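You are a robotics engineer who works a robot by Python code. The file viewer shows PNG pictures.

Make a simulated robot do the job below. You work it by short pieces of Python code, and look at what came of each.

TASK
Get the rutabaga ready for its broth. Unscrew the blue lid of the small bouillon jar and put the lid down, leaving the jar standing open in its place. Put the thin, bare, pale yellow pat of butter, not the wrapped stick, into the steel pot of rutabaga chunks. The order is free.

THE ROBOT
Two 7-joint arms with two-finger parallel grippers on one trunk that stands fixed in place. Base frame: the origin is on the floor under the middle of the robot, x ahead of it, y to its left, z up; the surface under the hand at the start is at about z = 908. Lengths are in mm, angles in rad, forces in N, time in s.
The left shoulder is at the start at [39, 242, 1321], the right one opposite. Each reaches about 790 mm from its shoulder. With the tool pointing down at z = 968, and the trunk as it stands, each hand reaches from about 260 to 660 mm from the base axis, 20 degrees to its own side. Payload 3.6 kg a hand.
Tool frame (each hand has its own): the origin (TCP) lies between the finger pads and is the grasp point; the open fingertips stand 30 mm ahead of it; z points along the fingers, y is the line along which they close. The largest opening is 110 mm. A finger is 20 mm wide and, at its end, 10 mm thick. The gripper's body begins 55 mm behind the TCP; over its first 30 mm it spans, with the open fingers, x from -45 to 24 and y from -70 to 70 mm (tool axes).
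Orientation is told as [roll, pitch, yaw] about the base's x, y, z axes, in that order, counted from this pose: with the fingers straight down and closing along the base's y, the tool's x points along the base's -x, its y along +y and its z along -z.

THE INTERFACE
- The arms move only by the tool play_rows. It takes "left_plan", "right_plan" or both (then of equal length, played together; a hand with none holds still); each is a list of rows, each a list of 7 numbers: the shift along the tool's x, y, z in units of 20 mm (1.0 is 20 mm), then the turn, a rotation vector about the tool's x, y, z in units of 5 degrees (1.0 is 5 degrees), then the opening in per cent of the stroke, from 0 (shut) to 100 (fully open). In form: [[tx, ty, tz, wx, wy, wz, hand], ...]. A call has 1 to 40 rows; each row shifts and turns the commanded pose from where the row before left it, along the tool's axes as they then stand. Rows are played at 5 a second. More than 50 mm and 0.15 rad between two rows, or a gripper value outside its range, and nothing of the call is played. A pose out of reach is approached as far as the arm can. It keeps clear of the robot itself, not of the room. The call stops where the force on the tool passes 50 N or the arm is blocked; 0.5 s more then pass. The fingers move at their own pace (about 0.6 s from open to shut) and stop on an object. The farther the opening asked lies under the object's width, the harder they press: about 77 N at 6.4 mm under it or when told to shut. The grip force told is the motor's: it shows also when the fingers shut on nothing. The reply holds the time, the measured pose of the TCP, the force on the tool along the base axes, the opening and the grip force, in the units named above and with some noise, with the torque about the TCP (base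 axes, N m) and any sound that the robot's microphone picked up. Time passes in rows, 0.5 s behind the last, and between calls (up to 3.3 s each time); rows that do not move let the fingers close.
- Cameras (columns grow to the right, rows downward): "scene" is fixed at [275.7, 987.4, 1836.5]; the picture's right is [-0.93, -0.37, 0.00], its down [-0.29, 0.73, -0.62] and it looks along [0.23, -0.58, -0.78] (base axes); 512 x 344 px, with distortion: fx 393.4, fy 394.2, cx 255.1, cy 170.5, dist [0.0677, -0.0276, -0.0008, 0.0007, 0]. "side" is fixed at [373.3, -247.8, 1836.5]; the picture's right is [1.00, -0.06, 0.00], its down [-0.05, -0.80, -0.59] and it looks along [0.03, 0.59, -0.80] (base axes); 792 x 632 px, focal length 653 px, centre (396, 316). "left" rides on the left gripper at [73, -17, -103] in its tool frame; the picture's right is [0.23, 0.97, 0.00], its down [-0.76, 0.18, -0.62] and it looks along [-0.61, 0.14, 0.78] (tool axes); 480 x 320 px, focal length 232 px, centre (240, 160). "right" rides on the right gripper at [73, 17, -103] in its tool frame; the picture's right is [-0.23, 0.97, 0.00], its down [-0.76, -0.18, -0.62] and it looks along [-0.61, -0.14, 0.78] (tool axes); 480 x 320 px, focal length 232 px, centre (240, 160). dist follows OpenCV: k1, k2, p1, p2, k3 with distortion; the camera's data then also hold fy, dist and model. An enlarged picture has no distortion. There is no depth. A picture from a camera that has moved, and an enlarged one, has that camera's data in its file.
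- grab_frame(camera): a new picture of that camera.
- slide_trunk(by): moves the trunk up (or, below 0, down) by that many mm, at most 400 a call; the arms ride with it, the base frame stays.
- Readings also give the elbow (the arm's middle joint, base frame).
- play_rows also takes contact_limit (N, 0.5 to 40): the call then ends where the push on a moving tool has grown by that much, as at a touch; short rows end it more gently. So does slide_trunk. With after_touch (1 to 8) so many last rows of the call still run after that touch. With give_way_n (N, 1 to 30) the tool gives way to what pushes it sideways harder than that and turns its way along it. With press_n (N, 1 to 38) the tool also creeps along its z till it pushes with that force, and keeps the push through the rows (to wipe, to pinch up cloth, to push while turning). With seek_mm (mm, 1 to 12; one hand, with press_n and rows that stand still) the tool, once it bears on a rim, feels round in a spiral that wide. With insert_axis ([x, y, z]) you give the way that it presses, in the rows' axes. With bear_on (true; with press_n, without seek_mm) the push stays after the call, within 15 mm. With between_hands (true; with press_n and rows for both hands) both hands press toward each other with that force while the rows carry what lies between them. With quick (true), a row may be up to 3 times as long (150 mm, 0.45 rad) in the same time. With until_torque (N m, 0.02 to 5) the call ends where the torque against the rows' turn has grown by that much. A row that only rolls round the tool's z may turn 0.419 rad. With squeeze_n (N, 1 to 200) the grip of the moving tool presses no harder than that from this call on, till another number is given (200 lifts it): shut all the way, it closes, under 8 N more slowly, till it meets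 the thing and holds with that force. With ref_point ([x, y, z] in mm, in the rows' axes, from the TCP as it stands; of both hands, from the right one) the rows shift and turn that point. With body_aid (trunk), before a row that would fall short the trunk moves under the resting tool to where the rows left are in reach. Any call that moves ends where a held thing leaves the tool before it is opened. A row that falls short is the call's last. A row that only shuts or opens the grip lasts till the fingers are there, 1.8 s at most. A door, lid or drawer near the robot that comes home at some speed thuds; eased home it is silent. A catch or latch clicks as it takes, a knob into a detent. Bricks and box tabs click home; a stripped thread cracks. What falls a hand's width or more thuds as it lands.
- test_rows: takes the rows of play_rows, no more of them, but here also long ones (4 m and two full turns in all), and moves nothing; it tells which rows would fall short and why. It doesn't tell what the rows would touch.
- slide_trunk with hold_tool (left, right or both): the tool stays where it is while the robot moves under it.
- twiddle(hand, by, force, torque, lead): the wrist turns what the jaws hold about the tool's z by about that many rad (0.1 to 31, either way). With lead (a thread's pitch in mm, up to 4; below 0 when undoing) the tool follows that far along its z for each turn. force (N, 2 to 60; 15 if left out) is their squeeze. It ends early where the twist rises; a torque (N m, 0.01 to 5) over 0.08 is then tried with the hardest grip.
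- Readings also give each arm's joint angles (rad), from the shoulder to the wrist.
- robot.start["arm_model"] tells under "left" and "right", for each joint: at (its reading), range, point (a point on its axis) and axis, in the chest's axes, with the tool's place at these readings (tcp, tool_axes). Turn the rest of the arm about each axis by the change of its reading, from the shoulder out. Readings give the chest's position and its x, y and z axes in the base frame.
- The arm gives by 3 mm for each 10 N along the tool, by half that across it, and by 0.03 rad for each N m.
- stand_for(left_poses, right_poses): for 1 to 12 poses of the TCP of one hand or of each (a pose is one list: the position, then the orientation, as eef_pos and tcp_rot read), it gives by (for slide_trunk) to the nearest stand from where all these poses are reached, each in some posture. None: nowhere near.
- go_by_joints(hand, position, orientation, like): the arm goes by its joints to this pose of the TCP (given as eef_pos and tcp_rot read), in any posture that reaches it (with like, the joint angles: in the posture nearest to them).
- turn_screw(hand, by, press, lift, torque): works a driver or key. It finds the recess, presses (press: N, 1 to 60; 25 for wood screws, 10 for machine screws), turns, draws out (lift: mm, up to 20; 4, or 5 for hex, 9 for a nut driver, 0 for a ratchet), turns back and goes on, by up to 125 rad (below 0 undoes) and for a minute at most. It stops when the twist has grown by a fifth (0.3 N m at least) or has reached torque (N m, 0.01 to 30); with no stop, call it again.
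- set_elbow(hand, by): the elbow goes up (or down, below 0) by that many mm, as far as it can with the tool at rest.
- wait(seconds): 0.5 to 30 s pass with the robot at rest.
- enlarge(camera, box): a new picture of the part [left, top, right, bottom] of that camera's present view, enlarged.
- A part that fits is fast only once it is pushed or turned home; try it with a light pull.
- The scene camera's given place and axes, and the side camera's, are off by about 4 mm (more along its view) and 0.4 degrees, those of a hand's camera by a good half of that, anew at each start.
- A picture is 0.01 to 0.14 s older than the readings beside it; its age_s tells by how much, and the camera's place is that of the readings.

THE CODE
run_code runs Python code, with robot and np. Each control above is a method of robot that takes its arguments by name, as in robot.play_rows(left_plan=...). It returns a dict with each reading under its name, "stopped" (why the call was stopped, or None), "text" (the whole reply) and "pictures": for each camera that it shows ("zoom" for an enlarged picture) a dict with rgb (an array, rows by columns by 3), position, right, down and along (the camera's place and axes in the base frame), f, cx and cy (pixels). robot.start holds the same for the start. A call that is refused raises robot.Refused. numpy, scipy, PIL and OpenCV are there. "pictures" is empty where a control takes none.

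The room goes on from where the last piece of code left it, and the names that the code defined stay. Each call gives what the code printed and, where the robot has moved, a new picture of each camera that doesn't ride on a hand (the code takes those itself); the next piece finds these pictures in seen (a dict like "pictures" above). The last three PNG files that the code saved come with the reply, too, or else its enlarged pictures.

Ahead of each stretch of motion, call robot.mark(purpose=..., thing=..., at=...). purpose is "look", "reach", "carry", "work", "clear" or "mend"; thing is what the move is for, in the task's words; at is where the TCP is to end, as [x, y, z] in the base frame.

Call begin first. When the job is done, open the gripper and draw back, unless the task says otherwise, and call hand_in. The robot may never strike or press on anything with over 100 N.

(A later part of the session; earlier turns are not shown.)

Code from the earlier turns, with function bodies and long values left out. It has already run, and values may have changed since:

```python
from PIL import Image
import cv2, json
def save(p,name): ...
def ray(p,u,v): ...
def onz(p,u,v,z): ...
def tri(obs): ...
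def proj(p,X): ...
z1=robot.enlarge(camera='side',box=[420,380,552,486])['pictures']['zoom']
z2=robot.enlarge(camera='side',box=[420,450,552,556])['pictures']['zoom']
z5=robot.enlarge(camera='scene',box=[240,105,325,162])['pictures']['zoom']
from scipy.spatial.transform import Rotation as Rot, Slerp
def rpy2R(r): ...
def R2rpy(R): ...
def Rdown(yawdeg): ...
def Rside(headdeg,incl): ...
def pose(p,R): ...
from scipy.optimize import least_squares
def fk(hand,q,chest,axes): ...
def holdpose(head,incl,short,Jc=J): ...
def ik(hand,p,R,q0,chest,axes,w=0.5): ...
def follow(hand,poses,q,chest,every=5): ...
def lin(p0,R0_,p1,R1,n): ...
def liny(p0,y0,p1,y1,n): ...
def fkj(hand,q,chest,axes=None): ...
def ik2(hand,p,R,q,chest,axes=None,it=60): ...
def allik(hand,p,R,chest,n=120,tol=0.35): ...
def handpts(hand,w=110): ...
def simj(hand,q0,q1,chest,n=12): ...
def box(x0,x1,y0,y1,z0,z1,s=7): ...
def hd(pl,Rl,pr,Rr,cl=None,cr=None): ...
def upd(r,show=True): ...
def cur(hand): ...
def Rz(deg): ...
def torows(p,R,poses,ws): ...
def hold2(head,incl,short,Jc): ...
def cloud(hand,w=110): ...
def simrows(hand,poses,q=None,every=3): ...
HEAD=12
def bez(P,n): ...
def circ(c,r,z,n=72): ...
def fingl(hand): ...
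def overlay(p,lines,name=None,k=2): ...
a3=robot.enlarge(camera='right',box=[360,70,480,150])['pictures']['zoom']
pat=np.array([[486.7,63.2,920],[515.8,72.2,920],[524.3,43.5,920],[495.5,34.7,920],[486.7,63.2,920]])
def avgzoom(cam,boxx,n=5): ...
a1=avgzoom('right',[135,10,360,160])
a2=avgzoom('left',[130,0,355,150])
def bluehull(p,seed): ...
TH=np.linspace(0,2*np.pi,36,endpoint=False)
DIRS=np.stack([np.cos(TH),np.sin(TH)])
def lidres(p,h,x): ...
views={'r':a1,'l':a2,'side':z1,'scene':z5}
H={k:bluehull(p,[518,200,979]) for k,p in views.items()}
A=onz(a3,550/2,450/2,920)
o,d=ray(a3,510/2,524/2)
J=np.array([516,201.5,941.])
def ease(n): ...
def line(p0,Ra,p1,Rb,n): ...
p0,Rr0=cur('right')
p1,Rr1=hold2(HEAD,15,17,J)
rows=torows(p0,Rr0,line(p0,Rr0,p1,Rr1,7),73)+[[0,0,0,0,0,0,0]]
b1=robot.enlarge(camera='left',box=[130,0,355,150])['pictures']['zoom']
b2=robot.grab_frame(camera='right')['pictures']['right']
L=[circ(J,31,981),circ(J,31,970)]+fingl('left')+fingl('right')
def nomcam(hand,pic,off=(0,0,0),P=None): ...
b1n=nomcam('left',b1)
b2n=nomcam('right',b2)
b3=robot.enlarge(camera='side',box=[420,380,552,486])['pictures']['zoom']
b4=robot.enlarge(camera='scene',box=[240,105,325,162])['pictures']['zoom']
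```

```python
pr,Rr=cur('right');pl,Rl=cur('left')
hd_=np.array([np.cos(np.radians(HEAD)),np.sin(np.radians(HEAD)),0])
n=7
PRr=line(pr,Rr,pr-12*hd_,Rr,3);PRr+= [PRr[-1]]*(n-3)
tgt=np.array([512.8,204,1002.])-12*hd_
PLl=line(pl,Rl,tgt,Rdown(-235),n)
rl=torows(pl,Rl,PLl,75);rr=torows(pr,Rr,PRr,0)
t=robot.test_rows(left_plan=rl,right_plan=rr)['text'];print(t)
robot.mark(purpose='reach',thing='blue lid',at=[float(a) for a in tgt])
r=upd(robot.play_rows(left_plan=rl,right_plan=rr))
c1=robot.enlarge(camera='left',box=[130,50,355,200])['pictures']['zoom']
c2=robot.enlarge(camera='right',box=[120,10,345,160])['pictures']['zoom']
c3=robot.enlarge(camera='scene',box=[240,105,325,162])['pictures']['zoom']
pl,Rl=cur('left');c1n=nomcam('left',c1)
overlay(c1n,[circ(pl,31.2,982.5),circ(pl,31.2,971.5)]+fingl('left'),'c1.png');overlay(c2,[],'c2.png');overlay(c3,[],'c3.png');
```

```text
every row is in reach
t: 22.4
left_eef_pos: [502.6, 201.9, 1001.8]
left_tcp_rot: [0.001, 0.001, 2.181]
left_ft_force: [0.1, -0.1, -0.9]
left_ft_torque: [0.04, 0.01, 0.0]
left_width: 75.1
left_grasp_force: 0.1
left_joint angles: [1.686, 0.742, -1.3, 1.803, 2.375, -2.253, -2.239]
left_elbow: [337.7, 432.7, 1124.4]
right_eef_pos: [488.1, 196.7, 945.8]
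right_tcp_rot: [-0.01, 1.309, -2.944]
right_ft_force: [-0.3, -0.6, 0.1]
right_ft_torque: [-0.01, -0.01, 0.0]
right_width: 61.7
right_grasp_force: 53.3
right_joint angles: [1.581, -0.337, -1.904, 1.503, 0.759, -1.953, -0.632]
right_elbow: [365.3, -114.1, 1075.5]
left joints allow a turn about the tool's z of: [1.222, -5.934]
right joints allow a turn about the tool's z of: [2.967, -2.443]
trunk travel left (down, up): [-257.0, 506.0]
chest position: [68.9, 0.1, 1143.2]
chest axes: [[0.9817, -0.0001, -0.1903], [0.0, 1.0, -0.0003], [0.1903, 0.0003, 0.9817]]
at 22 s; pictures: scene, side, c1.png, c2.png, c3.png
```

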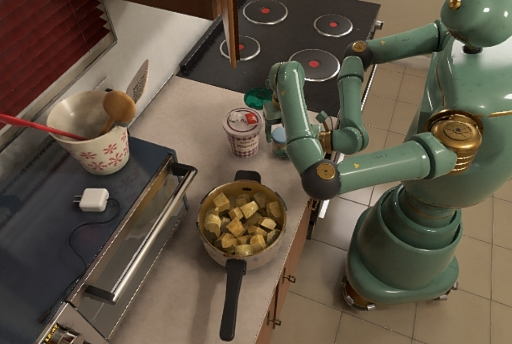

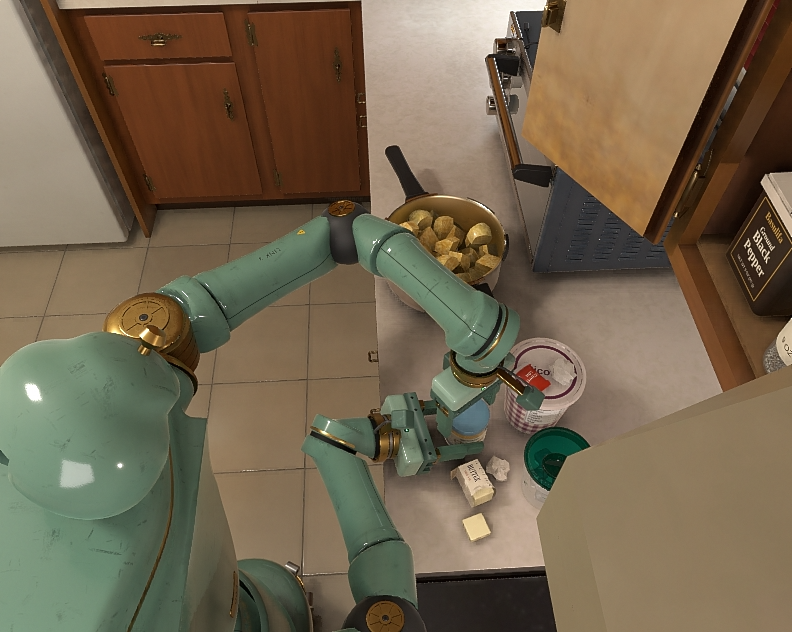

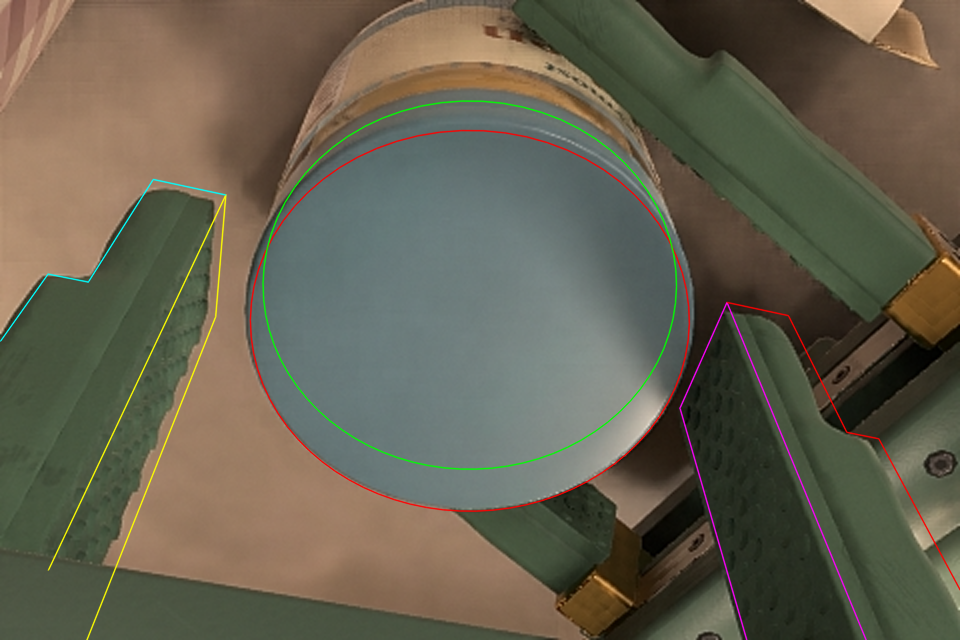

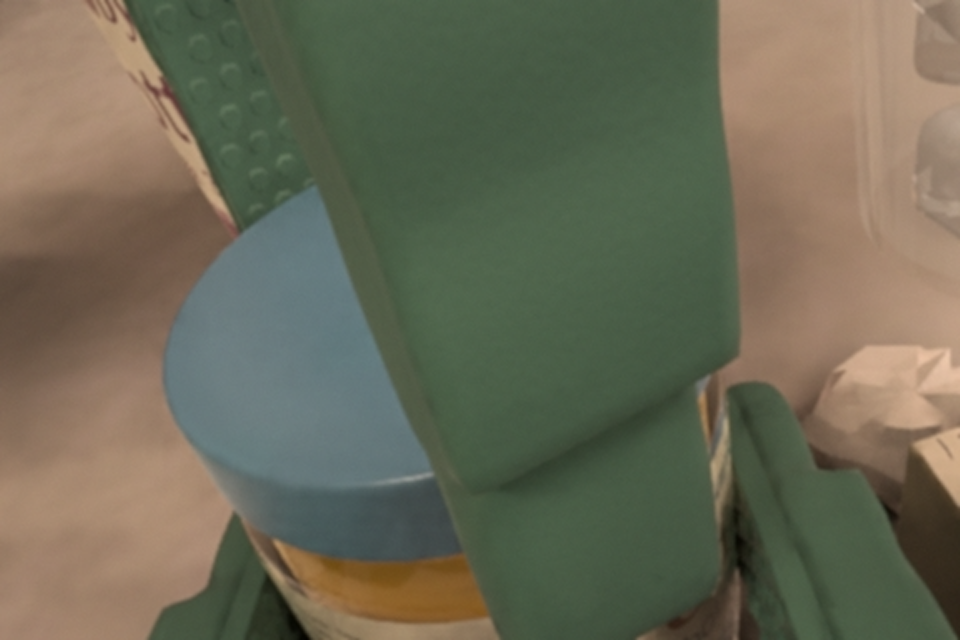

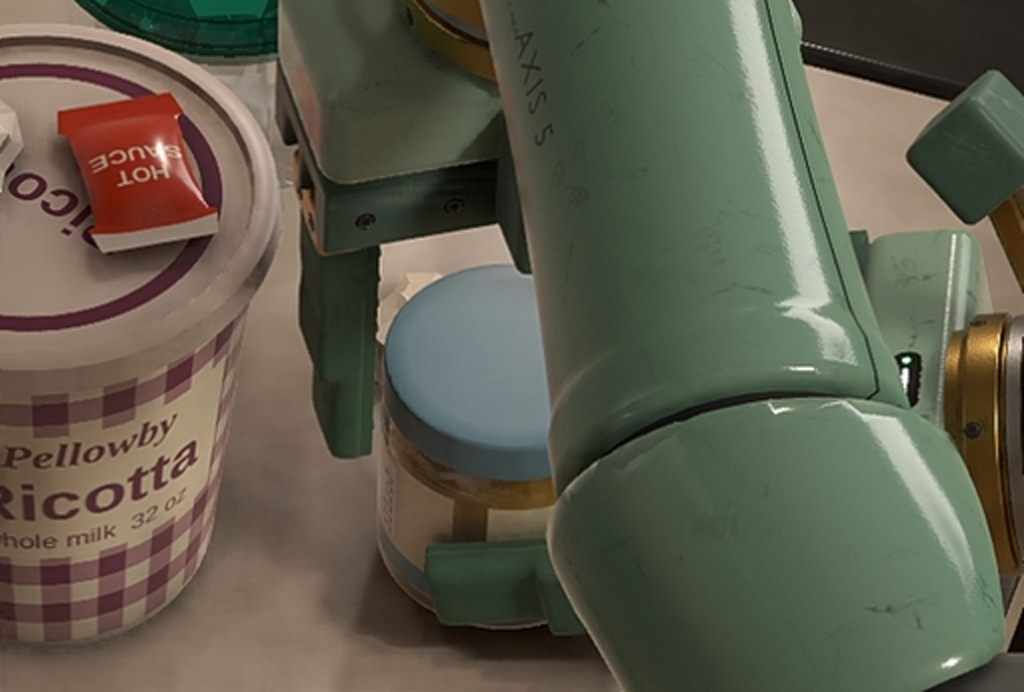

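```python
print(robot.test_rows(left_plan=[[0,0,-0.003,0,0,-1.7,68]]*39)['text'])
pl,Rl=cur('left');PL_grip=(pl.copy(),Rl.copy())
robot.mark(purpose='work',thing='blue lid',at=[float(a) for a in pl])
rows=[[0.02,-0.02,0,0,0,0,0],[0,0,0,0,0,0,0]]+[[0,0,0,0,0,-0.8,0]]+[[0,0,-0.003,0,0,-1.7,0]]*10
r=upd(robot.play_rows(left_plan=rows,squeeze_n=60))
def look(name='v.png',lb=[130,50,355,200],rb=[120,10,345,160]):
    a=robot.enlarge(camera='left',box=lb)['pictures']['zoom'];b=robot.enlarge(camera='right',box=rb)['pictures']['zoom']
    c=robot.enlarge(camera='scene',box=[240,105,325,162])['pictures']['zoom'];d=robot.enlarge(camera='side',box=[400,370,550,490])['pictures']['zoom']
    f=lambda p:cv2.resize(p['rgb'].astype(np.uint8),(720,480),interpolation=cv2.INTER_CUBIC)
    Image.fromarray(np.vstack([np.hstack([f(a),f(b)]),np.hstack([f(c),f(d)])])).save(name);return a,b,c,d
V=look()
```

```text
every row is in reach
t: 25.9
left_eef_pos: [503.2, 199.8, 1002.5]
left_tcp_rot: [0.001, -0.003, -2.55]
left_ft_force: [-3.9, -4.2, 1.5]
left_ft_torque: [-0.06, 0.17, -0.08]
left_width: 61.6
left_grasp_force: 52.5
left_joint angles: [1.929, 0.752, -1.62, 1.796, 2.349, -1.962, -0.866]
left_elbow: [330.8, 435.4, 1179.5]
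right_eef_pos: [489.5, 197.6, 947.5]
right_tcp_rot: [0.02, 1.308, -2.906]
right_ft_force: [4.5, 4.6, 0.1]
right_ft_torque: [-0.17, 0.0, 0.14]
right_width: 60.1
right_grasp_force: 60.9
right_joint angles: [1.585, -0.339, -1.906, 1.497, 0.759, -1.944, -0.642]
right_elbow: [364.4, -113.2, 1080.7]
left joints allow a turn about the tool's z of: [2.618, -4.363]
trunk travel left (down, up): [-257.0, 506.0]
chest position: [68.8, 0.1, 1143.2]
chest axes: [[0.9817, 0.0, -0.1902], [-0.0001, 1.0, -0.0002], [0.1902, 0.0002, 0.9817]]
at 26 s; pictures: scene, side, v.png
```

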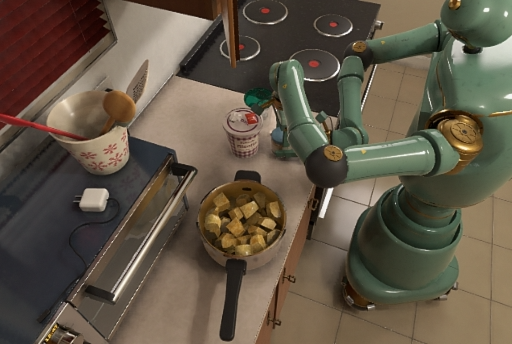

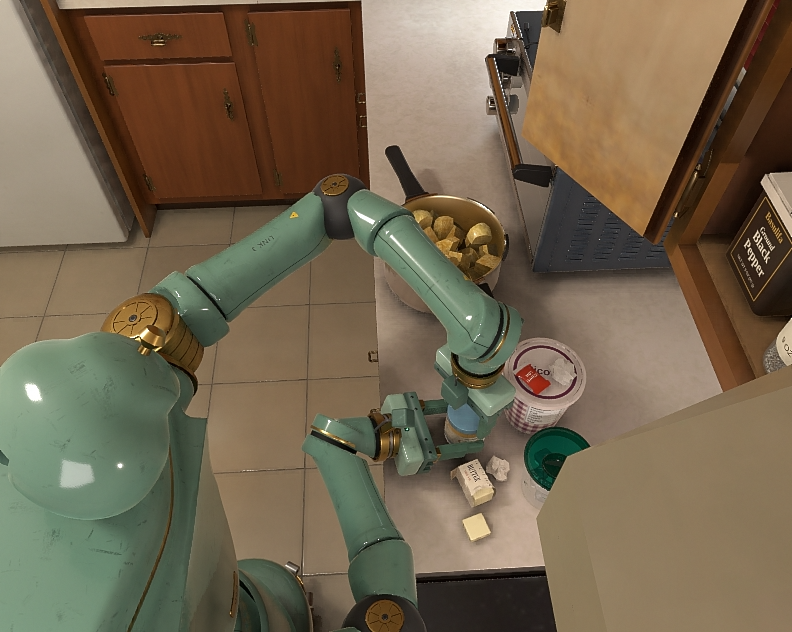

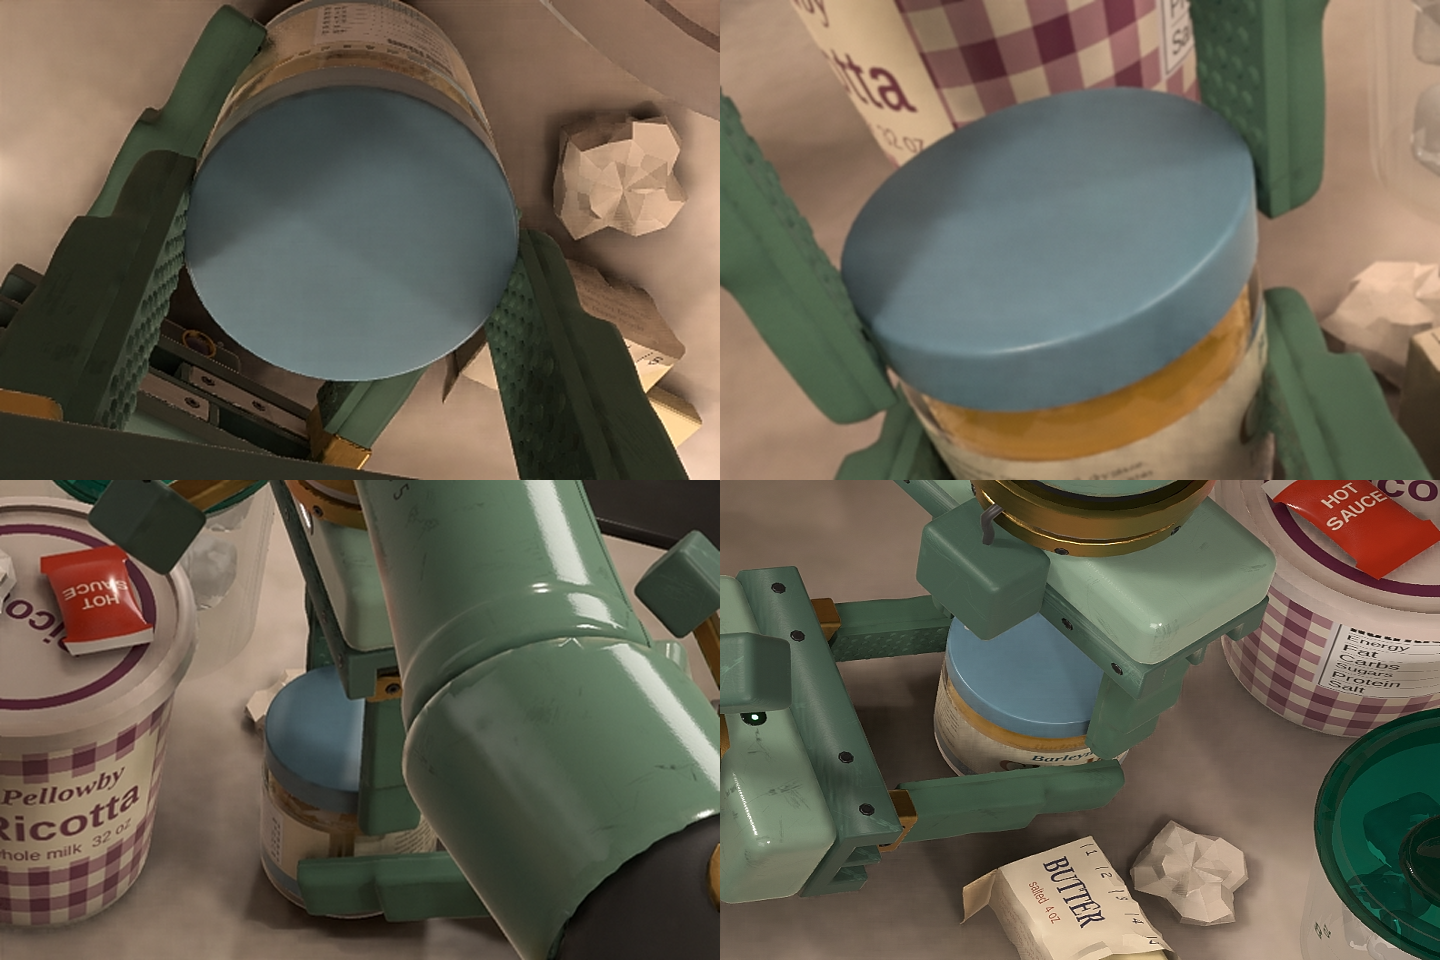

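```python
robot.mark(purpose='work',thing='blue lid',at=[503.,200.,1005.])
rows=[[0,0,-0.005,0,0,-1.7,0]]*28
print(robot.test_rows(left_plan=rows)['text'])
r=upd(robot.play_rows(left_plan=rows))
V=look()
```

```text
every row is in reach
t: 31.8
left_eef_pos: [504.9, 202.2, 1005.7]
left_tcp_rot: [-0.003, -0.01, 1.604]
left_ft_force: [0.0, 1.9, 1.1]
left_ft_torque: [0.09, -0.06, 0.04]
left_width: 61.6
left_grasp_force: 52.4
left_joint angles: [2.433, 0.583, -2.314, 1.791, 2.464, -1.396, 2.899]
left_elbow: [314.9, 399.4, 1294.5]
right_eef_pos: [488.3, 195.0, 945.9]
right_tcp_rot: [-0.007, 1.308, -2.94]
right_ft_force: [-1.4, -2.4, 1.1]
right_ft_torque: [0.02, 0.0, 0.0]
right_width: 60.1
right_grasp_force: 60.8
right_joint angles: [1.58, -0.335, -1.906, 1.503, 0.759, -1.955, -0.632]
right_elbow: [364.3, -114.3, 1078.6]
left joints allow a turn about the tool's z of: [6.283, -0.175]
trunk travel left (down, up): [-257.0, 506.0]
chest position: [68.8, 0.4, 1144.7]
chest axes: [[0.9819, 0.0, -0.1894], [0.0, 1.0, -0.0001], [0.1894, 0.0001, 0.9819]]
at 32 s; pictures: scene, side, v.png
```

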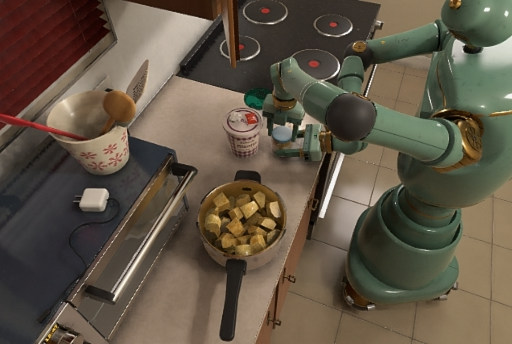

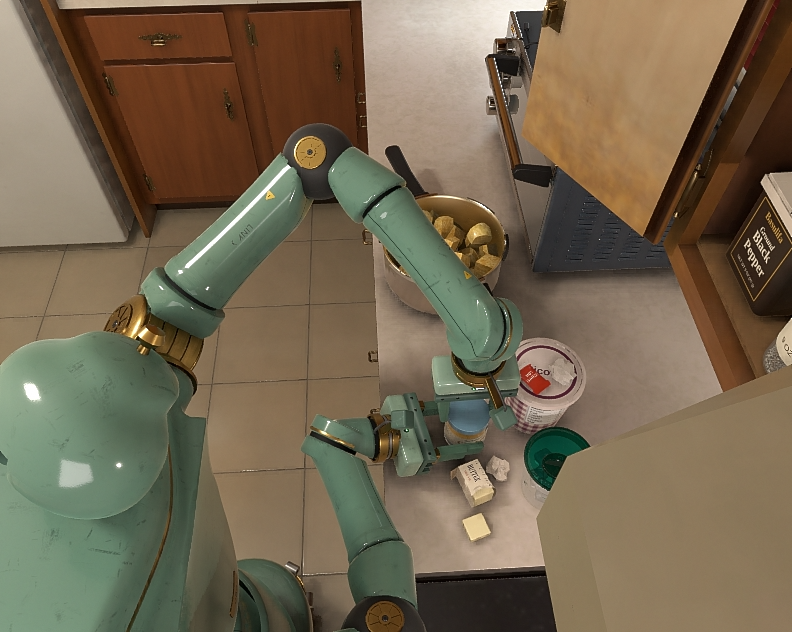

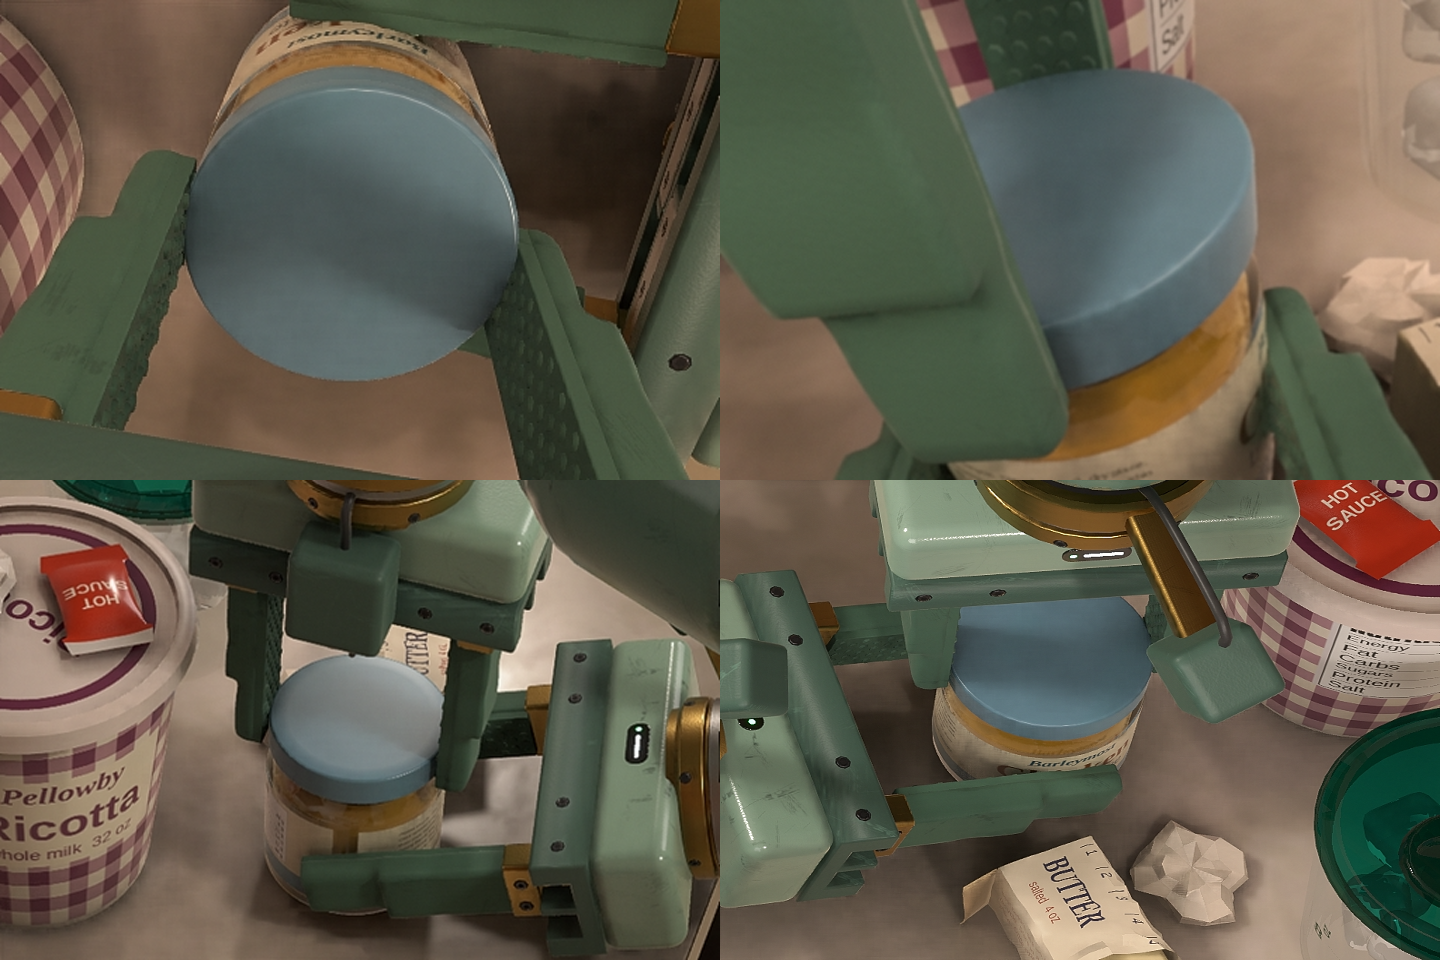

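```python
robot.mark(purpose='work',thing='blue lid',at=[505.,202.,1021.])
rows=[[0,0,-0.1,0,0,0,0]]*3+[[0,0,-0.22,0,0,0,0]]*2
r=upd(robot.play_rows(left_plan=rows,contact_limit=5))
V=look()
```

```text
t: 33.3
left_eef_pos: [503.0, 201.9, 1020.9]
left_tcp_rot: [-0.001, -0.004, 1.6]
left_ft_force: [0.4, 0.1, 0.0]
left_ft_torque: [0.05, -0.01, -0.01]
left_width: 61.6
left_grasp_force: 52.6
left_joint angles: [2.461, 0.585, -2.307, 1.784, 2.506, -1.431, 2.892]
left_elbow: [307.8, 398.6, 1298.5]
right_eef_pos: [488.6, 195.5, 946.0]
right_tcp_rot: [-0.002, 1.31, -2.932]
right_ft_force: [0.7, -0.7, -0.9]
right_ft_torque: [-0.02, 0.03, 0.0]
right_width: 60.1
right_grasp_force: 61.0
right_joint angles: [1.581, -0.337, -1.904, 1.501, 0.761, -1.951, -0.634]
right_elbow: [365.8, -111.8, 1079.6]
left joints allow a turn about the tool's z of: [6.283, -0.349]
trunk travel left (down, up): [-257.0, 506.0]
chest position: [68.9, 0.5, 1144.7]
chest axes: [[0.9819, -0.0001, -0.1895], [0.0, 1.0, -0.0003], [0.1895, 0.0003, 0.9819]]
at 33 s; pictures: scene, side, v.png
```

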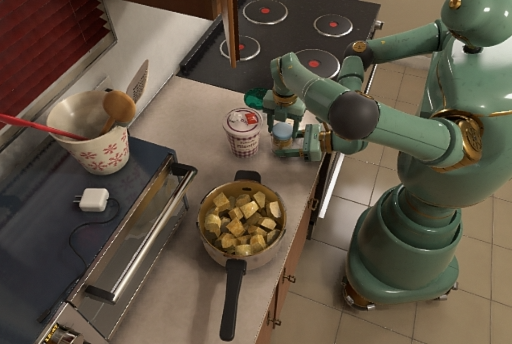

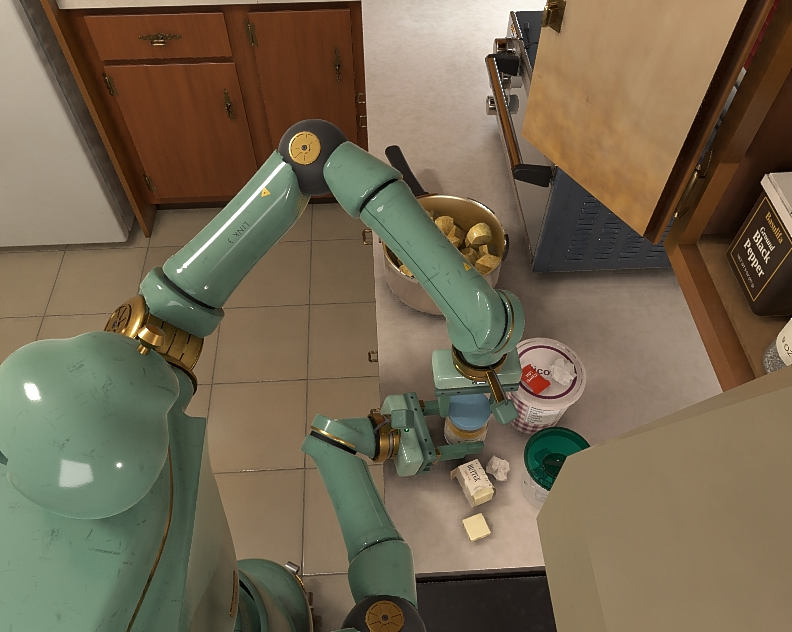

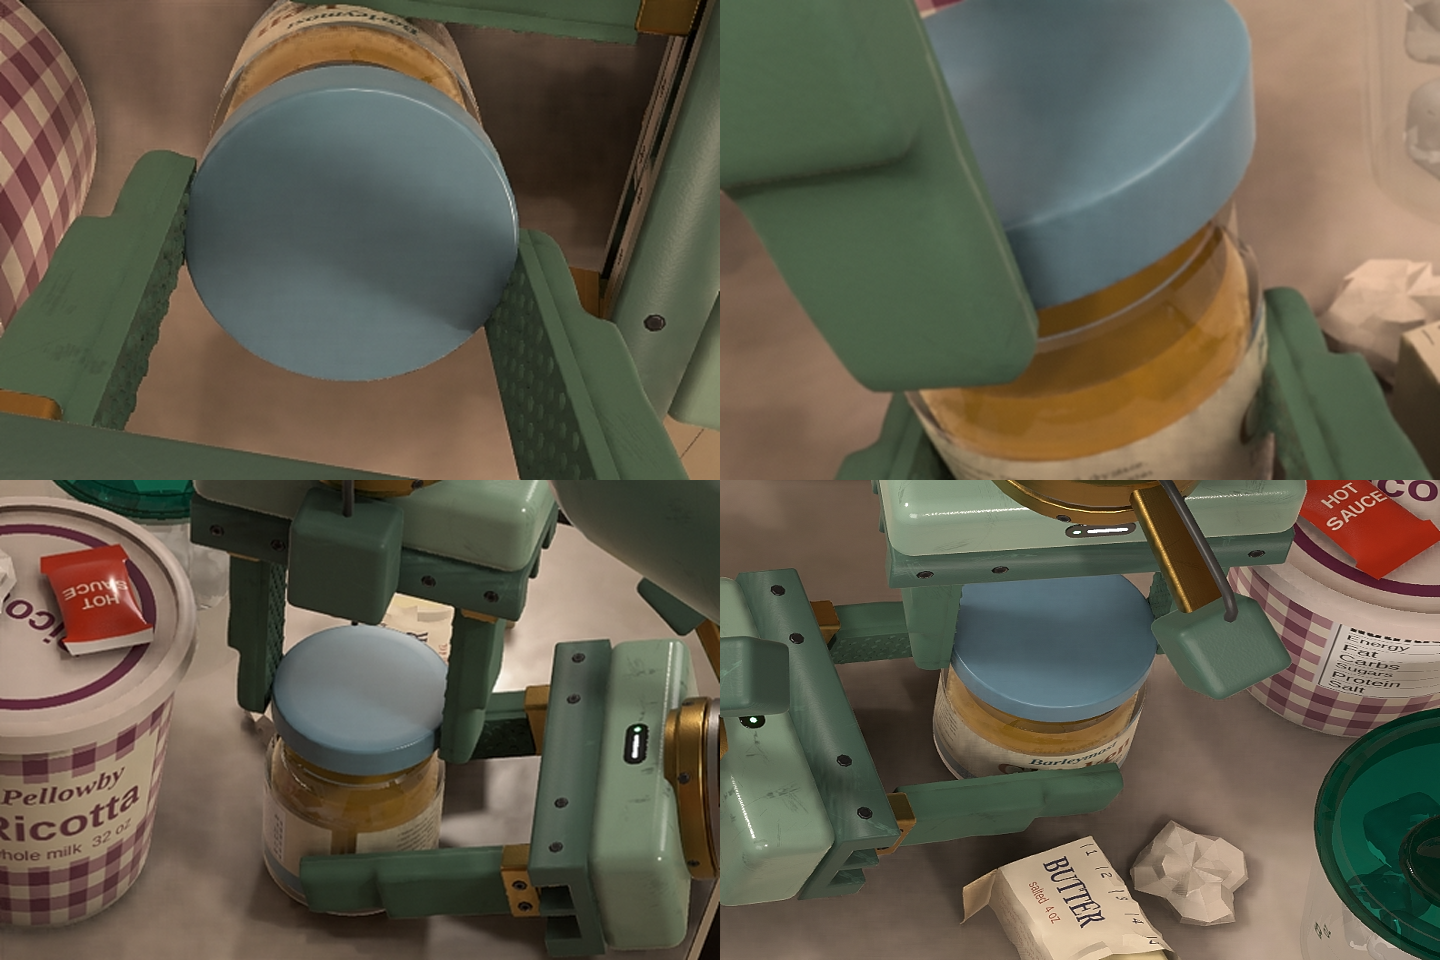

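```python
def bezE(P,n):
    P=[np.array(a,float) for a in P];D=np.array([P[0]]+bez(P,300));s=np.r_[0,np.cumsum(np.linalg.norm(np.diff(D,axis=0),axis=1))]
    return [np.array([np.interp(t*s[-1],s,D[:,k]) for k in range(3)]) for t in ease(n)]
def slerpN(Ra,Rb,n):
    s=Slerp([0,1],Rot.from_matrix([Ra,Rb]));return [s(t).as_matrix() for t in np.linspace(0,1,n+1)[1:]]
pr,Rr=cur('right');pl,Rl=cur('left')
n=13
LID=np.array([468,318,950.])
PLl=list(zip(bezE([pl,[490,235,1045],[468,325,1045],LID],n),slerpN(Rl,Rdown(20),n)))
back=np.array([500.9,197.6,945.7])
PRr=line(pr,Rr,back,Rr,3);PRr+=[PRr[-1]]*3
PRr+=line(back,Rr,back-90*Rr[:,2],Rr,7)
wr=[0,0,0,0]+[74]*9
cl,cr=cloud('left',62),cloud('right',74)
print([round(hd(*a,*b,cl,cr)) for a,b in zip(PLl,PRr)])
print([p.round().tolist() for p,_ in PLl])
def cyl_clear(Hc,c,rad,ztop):
    dr=np.maximum(np.hypot(Hc[:,0]-c[0],Hc[:,1]-c[1])-rad,0);dz=np.maximum(Hc[:,2]-ztop,0);return np.hypot(dr,dz).min()
OBS={'jar':((514,203),32.5,981),'ric':((614,237),60,1042),'green':((614,108),50,1022),'pot':((498,521),108,1005),'hand':((537,400),42,1003),'stick':((506,117),31,944)}
def clear(poses,c):
    return {k:round(min(cyl_clear(c@R.T+p,*v) for p,R in poses)) for k,v in OBS.items()}
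print(clear(PLl,cl))
rl=torows(pl,Rl,PLl,0);rr=torows(pr,Rr,PRr,wr)
t=robot.test_rows(left_plan=rl,right_plan=rr)['text'];print(t)
if 'every row' in t and min(clear(PLl,cl).values())>8:
    robot.mark(purpose='carry',thing='blue lid',at=[468.,318.,941.])
    r=upd(robot.play_rows(left_plan=rl,right_plan=rr))
    V=look()
```

```text
[20, 19, 20, 23, 33, 45, 40, 35, 33, 40, 46, 52, 51]
[[500.0, 209.0, 1025.0], [497.0, 218.0, 1029.0], [493.0, 231.0, 1033.0], [489.0, 245.0, 1034.0], [485.0, 261.0, 1034.0], [480.0, 276.0, 1030.0], [476.0, 291.0, 1022.0], [473.0, 303.0, 1011.0], [470.0, 312.0, 997.0], [469.0, 316.0, 983.0], [468.0, 318.0, 969.0], [468.0, 318.0, 958.0], [468.0, 318.0, 950.0]]
{'jar': 14, 'ric': 11, 'green': 62, 'pot': 38, 'hand': 20, 'stick': 73}
every row is in reach
t: 37.1
left_eef_pos: [468.7, 317.3, 949.7]
left_tcp_rot: [-0.001, -0.002, 0.356]
left_ft_force: [-0.2, 0.5, -1.1]
left_ft_torque: [-0.03, 0.01, -0.01]
left_width: 61.6
left_grasp_force: 52.7
left_joint angles: [2.176, 1.068, -2.087, 1.946, 2.187, -1.63, 1.655]
left_elbow: [248.8, 503.3, 1194.7]
right_eef_pos: [414.9, 181.2, 967.9]
right_tcp_rot: [-0.002, 1.308, -2.932]
right_ft_force: [0.8, -0.1, 0.7]
right_ft_torque: [0.03, 0.01, -0.02]
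right_width: 74.3
right_grasp_force: 0.0
right_joint angles: [1.454, -0.314, -1.796, 1.756, 0.89, -2.393, -0.51]
right_elbow: [359.9, -119.3, 1048.0]
left joints allow a turn about the tool's z of: [4.887, -1.396]
right joints allow a turn about the tool's z of: [2.618, -2.618]
trunk travel left (down, up): [-257.0, 506.0]
chest position: [68.7, 1.0, 1142.8]
chest axes: [[0.9818, 0.0, -0.1899], [0.0, 1.0, -0.0002], [0.1899, 0.0002, 0.9818]]
at 37 s; pictures: scene, side, v.png
```

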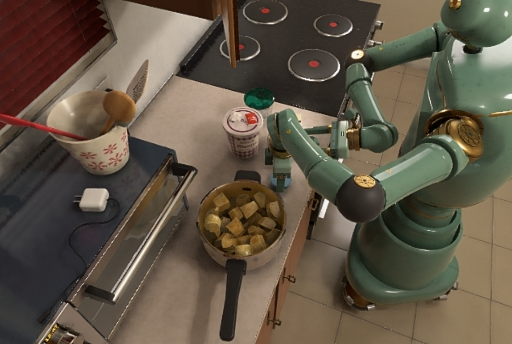

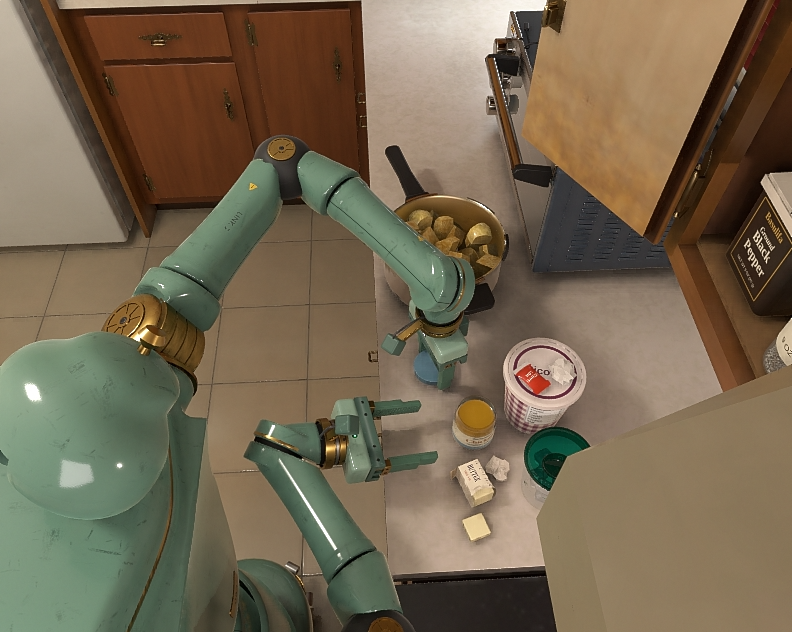

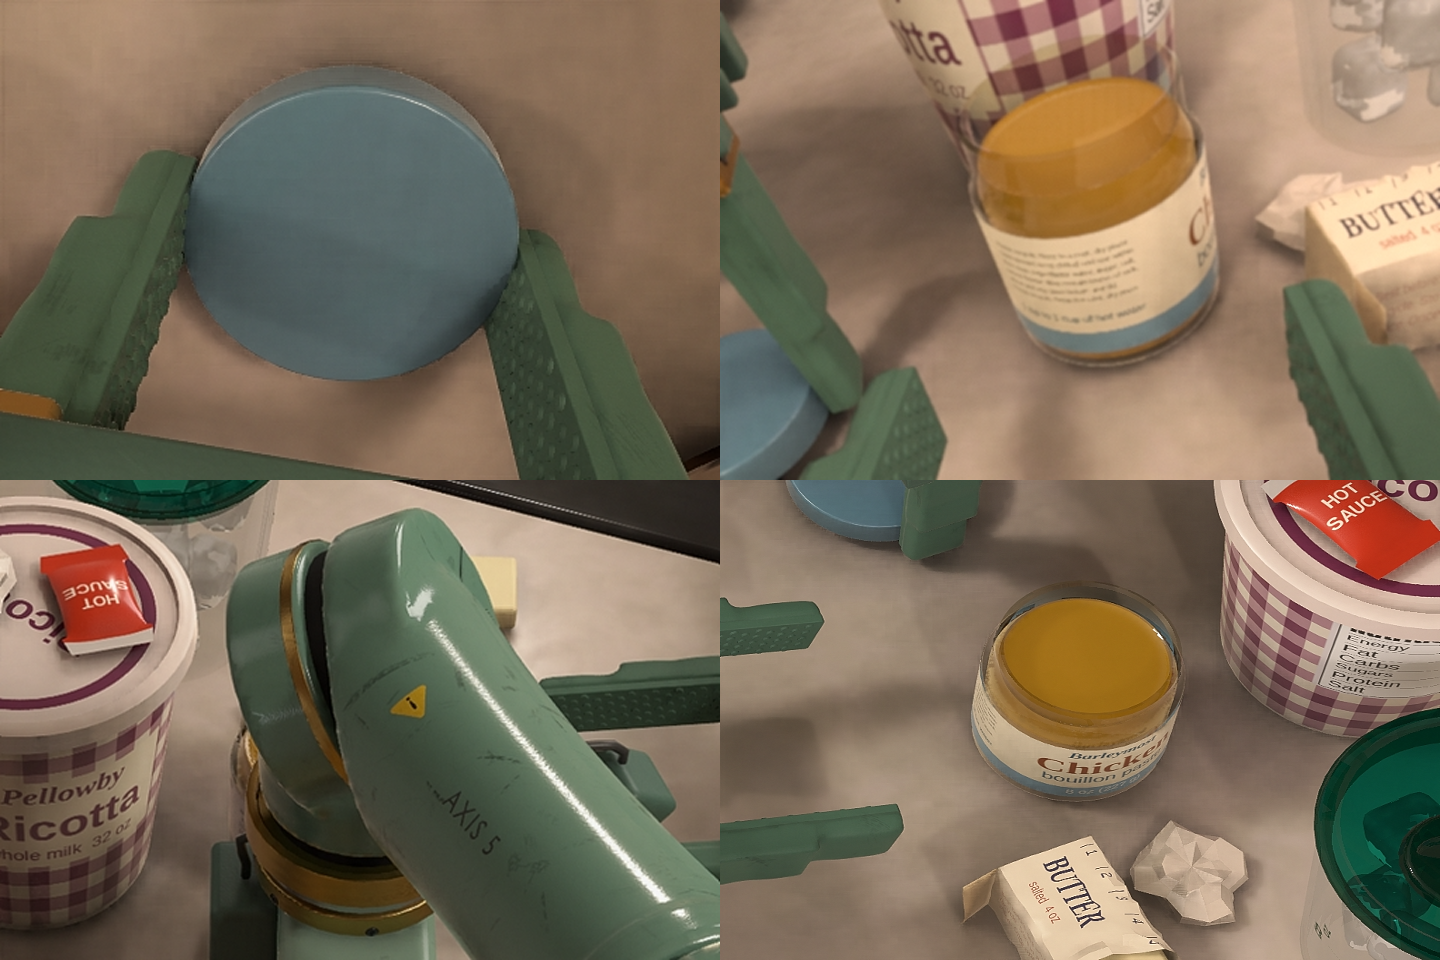

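```python
robot.mark(purpose='carry',thing='blue lid',at=[468.,318.,939.])
r=upd(robot.play_rows(left_plan=[[0,0,0.2,0,0,0,0]]*2+[[0,0,0.08,0,0,0,0]]*6,contact_limit=3))
```

```text
t: 38.3
left_eef_pos: [467.5, 318.0, 943.8]
left_tcp_rot: [-0.001, -0.002, 0.356]
left_ft_force: [0.1, -0.2, 0.1]
left_ft_torque: [0.0, 0.02, 0.0]
left_width: 61.6
left_grasp_force: 52.8
left_joint angles: [2.161, 1.068, -2.087, 1.948, 2.169, -1.616, 1.655]
left_elbow: [253.2, 501.1, 1194.8]
right_eef_pos: [414.9, 181.3, 968.2]
right_tcp_rot: [-0.002, 1.31, -2.932]
right_ft_force: [-0.5, -0.4, -0.1]
right_ft_torque: [0.0, -0.01, -0.03]
right_width: 74.3
right_grasp_force: 0.0
right_joint angles: [1.454, -0.316, -1.796, 1.756, 0.89, -2.391, -0.511]
right_elbow: [359.9, -119.3, 1048.0]
left joints allow a turn about the tool's z of: [4.887, -1.396]
trunk travel left (down, up): [-256.0, 507.0]
chest position: [68.6, 0.9, 1142.8]
chest axes: [[0.9818, -0.0001, -0.1898], [0.0001, 1.0, -0.0002], [0.1898, 0.0002, 0.9818]]
stopped in row 3 (left hand): the force on the tool changed by as much as was asked; the commanded pose now lies on the row's line, as far along as the tool got
at 38 s; pictures: scene, side
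```

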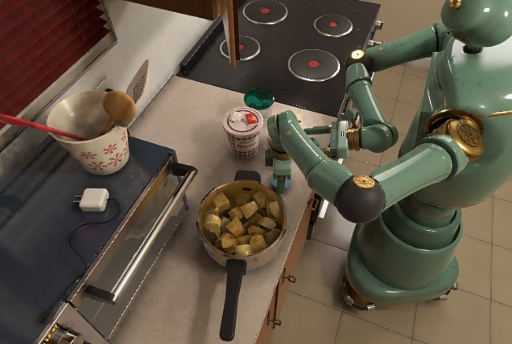

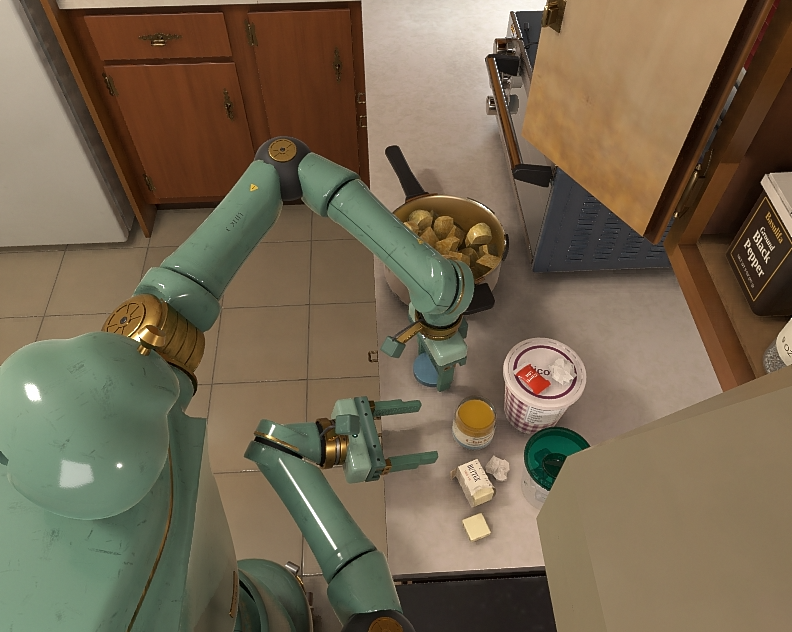

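```python
d1=robot.enlarge(camera='side',box=[385,335,517,441])['pictures']['zoom']
d2=robot.enlarge(camera='right',box=[40,80,190,180])['pictures']['zoom']
d3=robot.enlarge(camera='scene',box=[240,150,325,207])['pictures']['zoom']
pl,Rl=cur('left')
L=[circ(pl,31.2,pl[2]-19.5),circ(pl,31.2,pl[2]-31)]+fingl('left')
overlay(d1,L,'d1.png',1);overlay(d2,[],'d2.png');overlay(d3,L,'d3.png');
```

```text
at 38 s; pictures: d1.png, d2.png, d3.png
```

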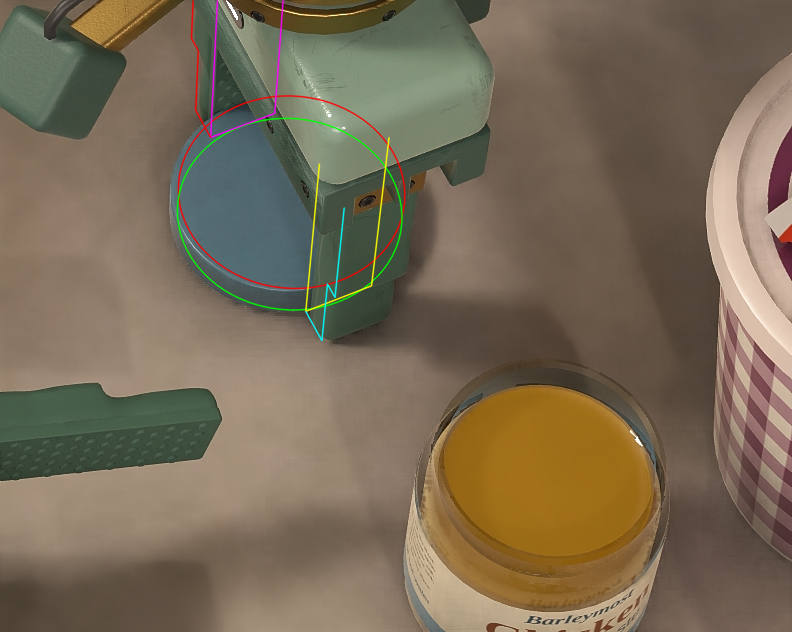

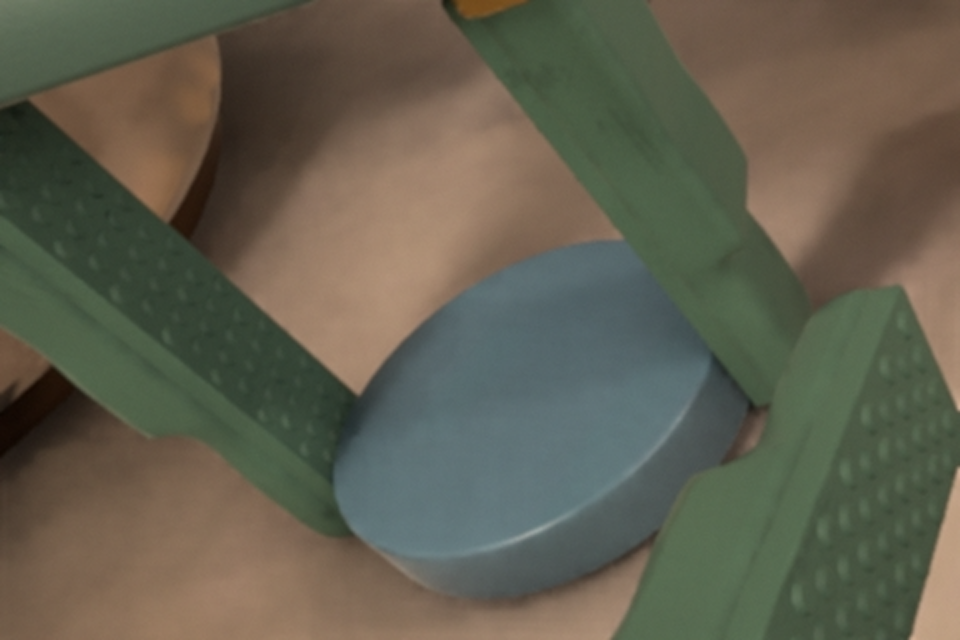

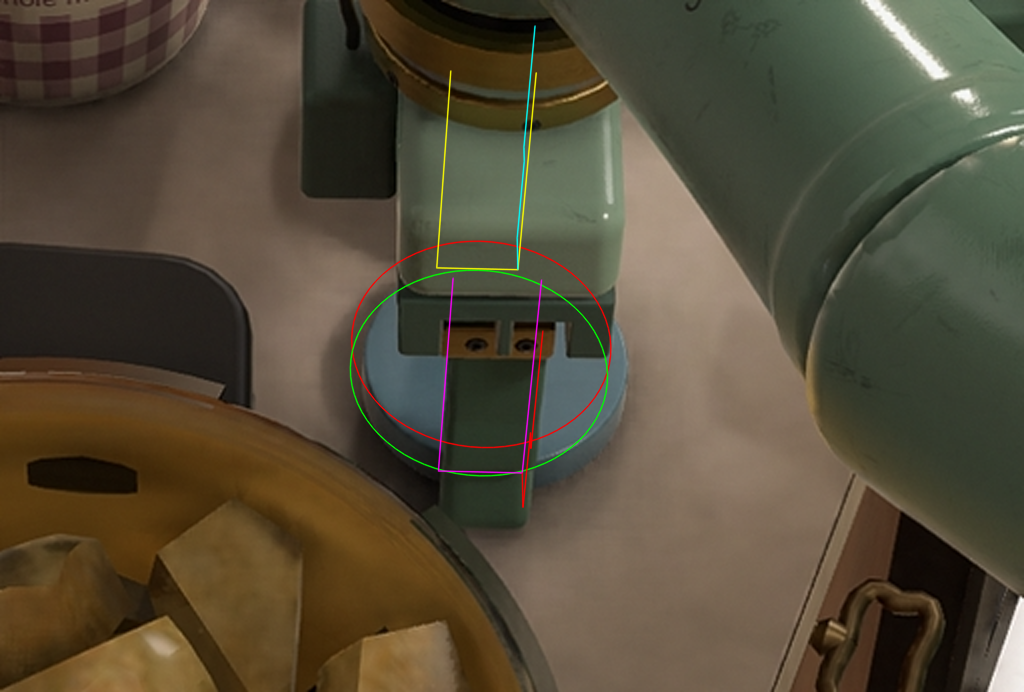

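```python
pl,Rl=cur('left');pr,Rr=cur('right')
n=16
hov=np.array([503,54,980.])
pts=bezE([pl,[466,325,1075],[475,250,1060],[490,110,1060],[503,50,1060],hov],n)
Rs=[Rl]+slerpN(Rl,Rdown(-72.5),n-2);Rs.append(Rs[-1])
PLl=[(pl,Rl)]+list(zip(pts,Rs))
ws=[76,76,76]+[46]*(n-2)
print([p.round().tolist() for p,_ in PLl])
ds=[round(hd(*a,pr,Rr,cloud('left',w),cr)) for a,w in zip(PLl,ws)];print(ds)
cc=clear(PLl[3:],cloud('left',46));print(cc,clear(PLl[:4],cloud('left',76)))
rl=torows(pl,Rl,PLl,ws)
t=robot.test_rows(left_plan=rl+[[0,0,1.8,0,0,0,42]])['text'];print(t)
q=simrows('left',PLl)
if 'every row' in t and min(cc.values())>8 and min(ds)>15:
    robot.mark(purpose='clear',thing='blue lid',at=[float(a) for a in pl])
    r=upd(robot.play_rows(left_plan=rl[:1]),False)
    robot.mark(purpose='reach',thing='pat of butter',at=[float(a) for a in hov])
    r=upd(robot.play_rows(left_plan=rl[1:]))
    e1=robot.enlarge(camera='left',box=[130,0,355,150])['pictures']['zoom']
    e2=robot.enlarge(camera='right',box=[300,50,480,170])['pictures']['zoom']
    e1n=nomcam('left',e1)
    overlay(e1n,[pat+[0,0,2]]+fingl('left'),'e1.png');overlay(e2,[],'e2.png')
```

```text
[[468.0, 318.0, 944.0], [467.0, 318.0, 958.0], [467.0, 317.0, 976.0], [468.0, 313.0, 997.0], [469.0, 303.0, 1018.0], [471.0, 284.0, 1036.0], [474.0, 258.0, 1047.0], [477.0, 230.0, 1053.0], [481.0, 201.0, 1056.0], [485.0, 171.0, 1056.0], [489.0, 142.0, 1054.0], [493.0, 115.0, 1049.0], [496.0, 90.0, 1042.0], [500.0, 70.0, 1029.0], [502.0, 58.0, 1012.0], [503.0, 54.0, 994.0], [503.0, 54.0, 980.0]]
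[47, 51, 46, 52, 47, 46, 51, 59, 60, 55, 56, 62, 73, 82, 87, 87, 87]
{'jar': 37, 'ric': 50, 'green': 22, 'pot': 63, 'hand': 38, 'stick': 19} {'jar': 38, 'ric': 52, 'green': 146, 'pot': 39, 'hand': 18, 'stick': 120}
every row is in reach
2 [467. 317. 976.] [ 2.22  1.07 -2.06  1.94  2.26 -1.7   1.57] err 0.0 el [ 248.  504. 1204.] wr [ 467.  318. 1166.]
5 [ 471.  284. 1036.] [ 2.3   0.97 -1.98  1.91  2.45 -1.84  1.34] err 0.0 el [ 263.  485. 1231.] wr [ 471.  284. 1226.]
8 [ 481.  201. 1056.] [ 2.26  0.75 -1.87  1.85  2.51 -1.84  1.16] err 0.0 el [ 310.  434. 1250.] wr [ 481.  201. 1246.]
11 [ 493.  115. 1049.] [ 2.16  0.51 -1.77  1.72  2.49 -1.84  0.95] err 0.0 el [ 354.  369. 1245.] wr [ 492.  115. 1239.]
14 [ 502.   58. 1012.] [ 2.01  0.35 -1.7   1.61  2.38 -1.84  0.68] err 0.0 el [ 383.  322. 1210.] wr [ 502.   58. 1202.]
16 [503.  54. 980.] [ 1.92  0.34 -1.69  1.62  2.29 -1.82  0.57] err 0.0 el [ 388.  319. 1185.] wr [ 503.   54. 1170.]
t: 42.5
left_eef_pos: [501.7, 53.6, 980.4]
left_tcp_rot: [-0.005, 0.001, -1.269]
left_ft_force: [0.2, -0.2, 0.0]
left_ft_torque: [0.02, -0.02, 0.02]
left_width: 45.7
left_grasp_force: 0.1
left_joint angles: [1.915, 0.342, -1.676, 1.616, 2.293, -1.827, 0.569]
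left_elbow: [387.4, 320.2, 1182.8]
right_eef_pos: [415.2, 181.2, 968.1]
right_tcp_rot: [-0.002, 1.308, -2.932]
right_ft_force: [-0.8, -0.5, 0.1]
right_ft_torque: [-0.01, 0.03, 0.01]
right_width: 74.3
right_grasp_force: 0.1
right_joint angles: [1.454, -0.316, -1.796, 1.756, 0.89, -2.391, -0.511]
right_elbow: [359.9, -119.3, 1048.0]
left joints allow a turn about the tool's z of: [4.189, -3.142]
trunk travel left (down, up): [-256.0, 507.0]
chest position: [68.8, 0.8, 1142.8]
chest axes: [[0.9818, 0.0, -0.1901], [0.0, 1.0, 0.0], [0.1901, 0.0, 0.9818]]
at 43 s; pictures: scene, side, e1.png, e2.png
```

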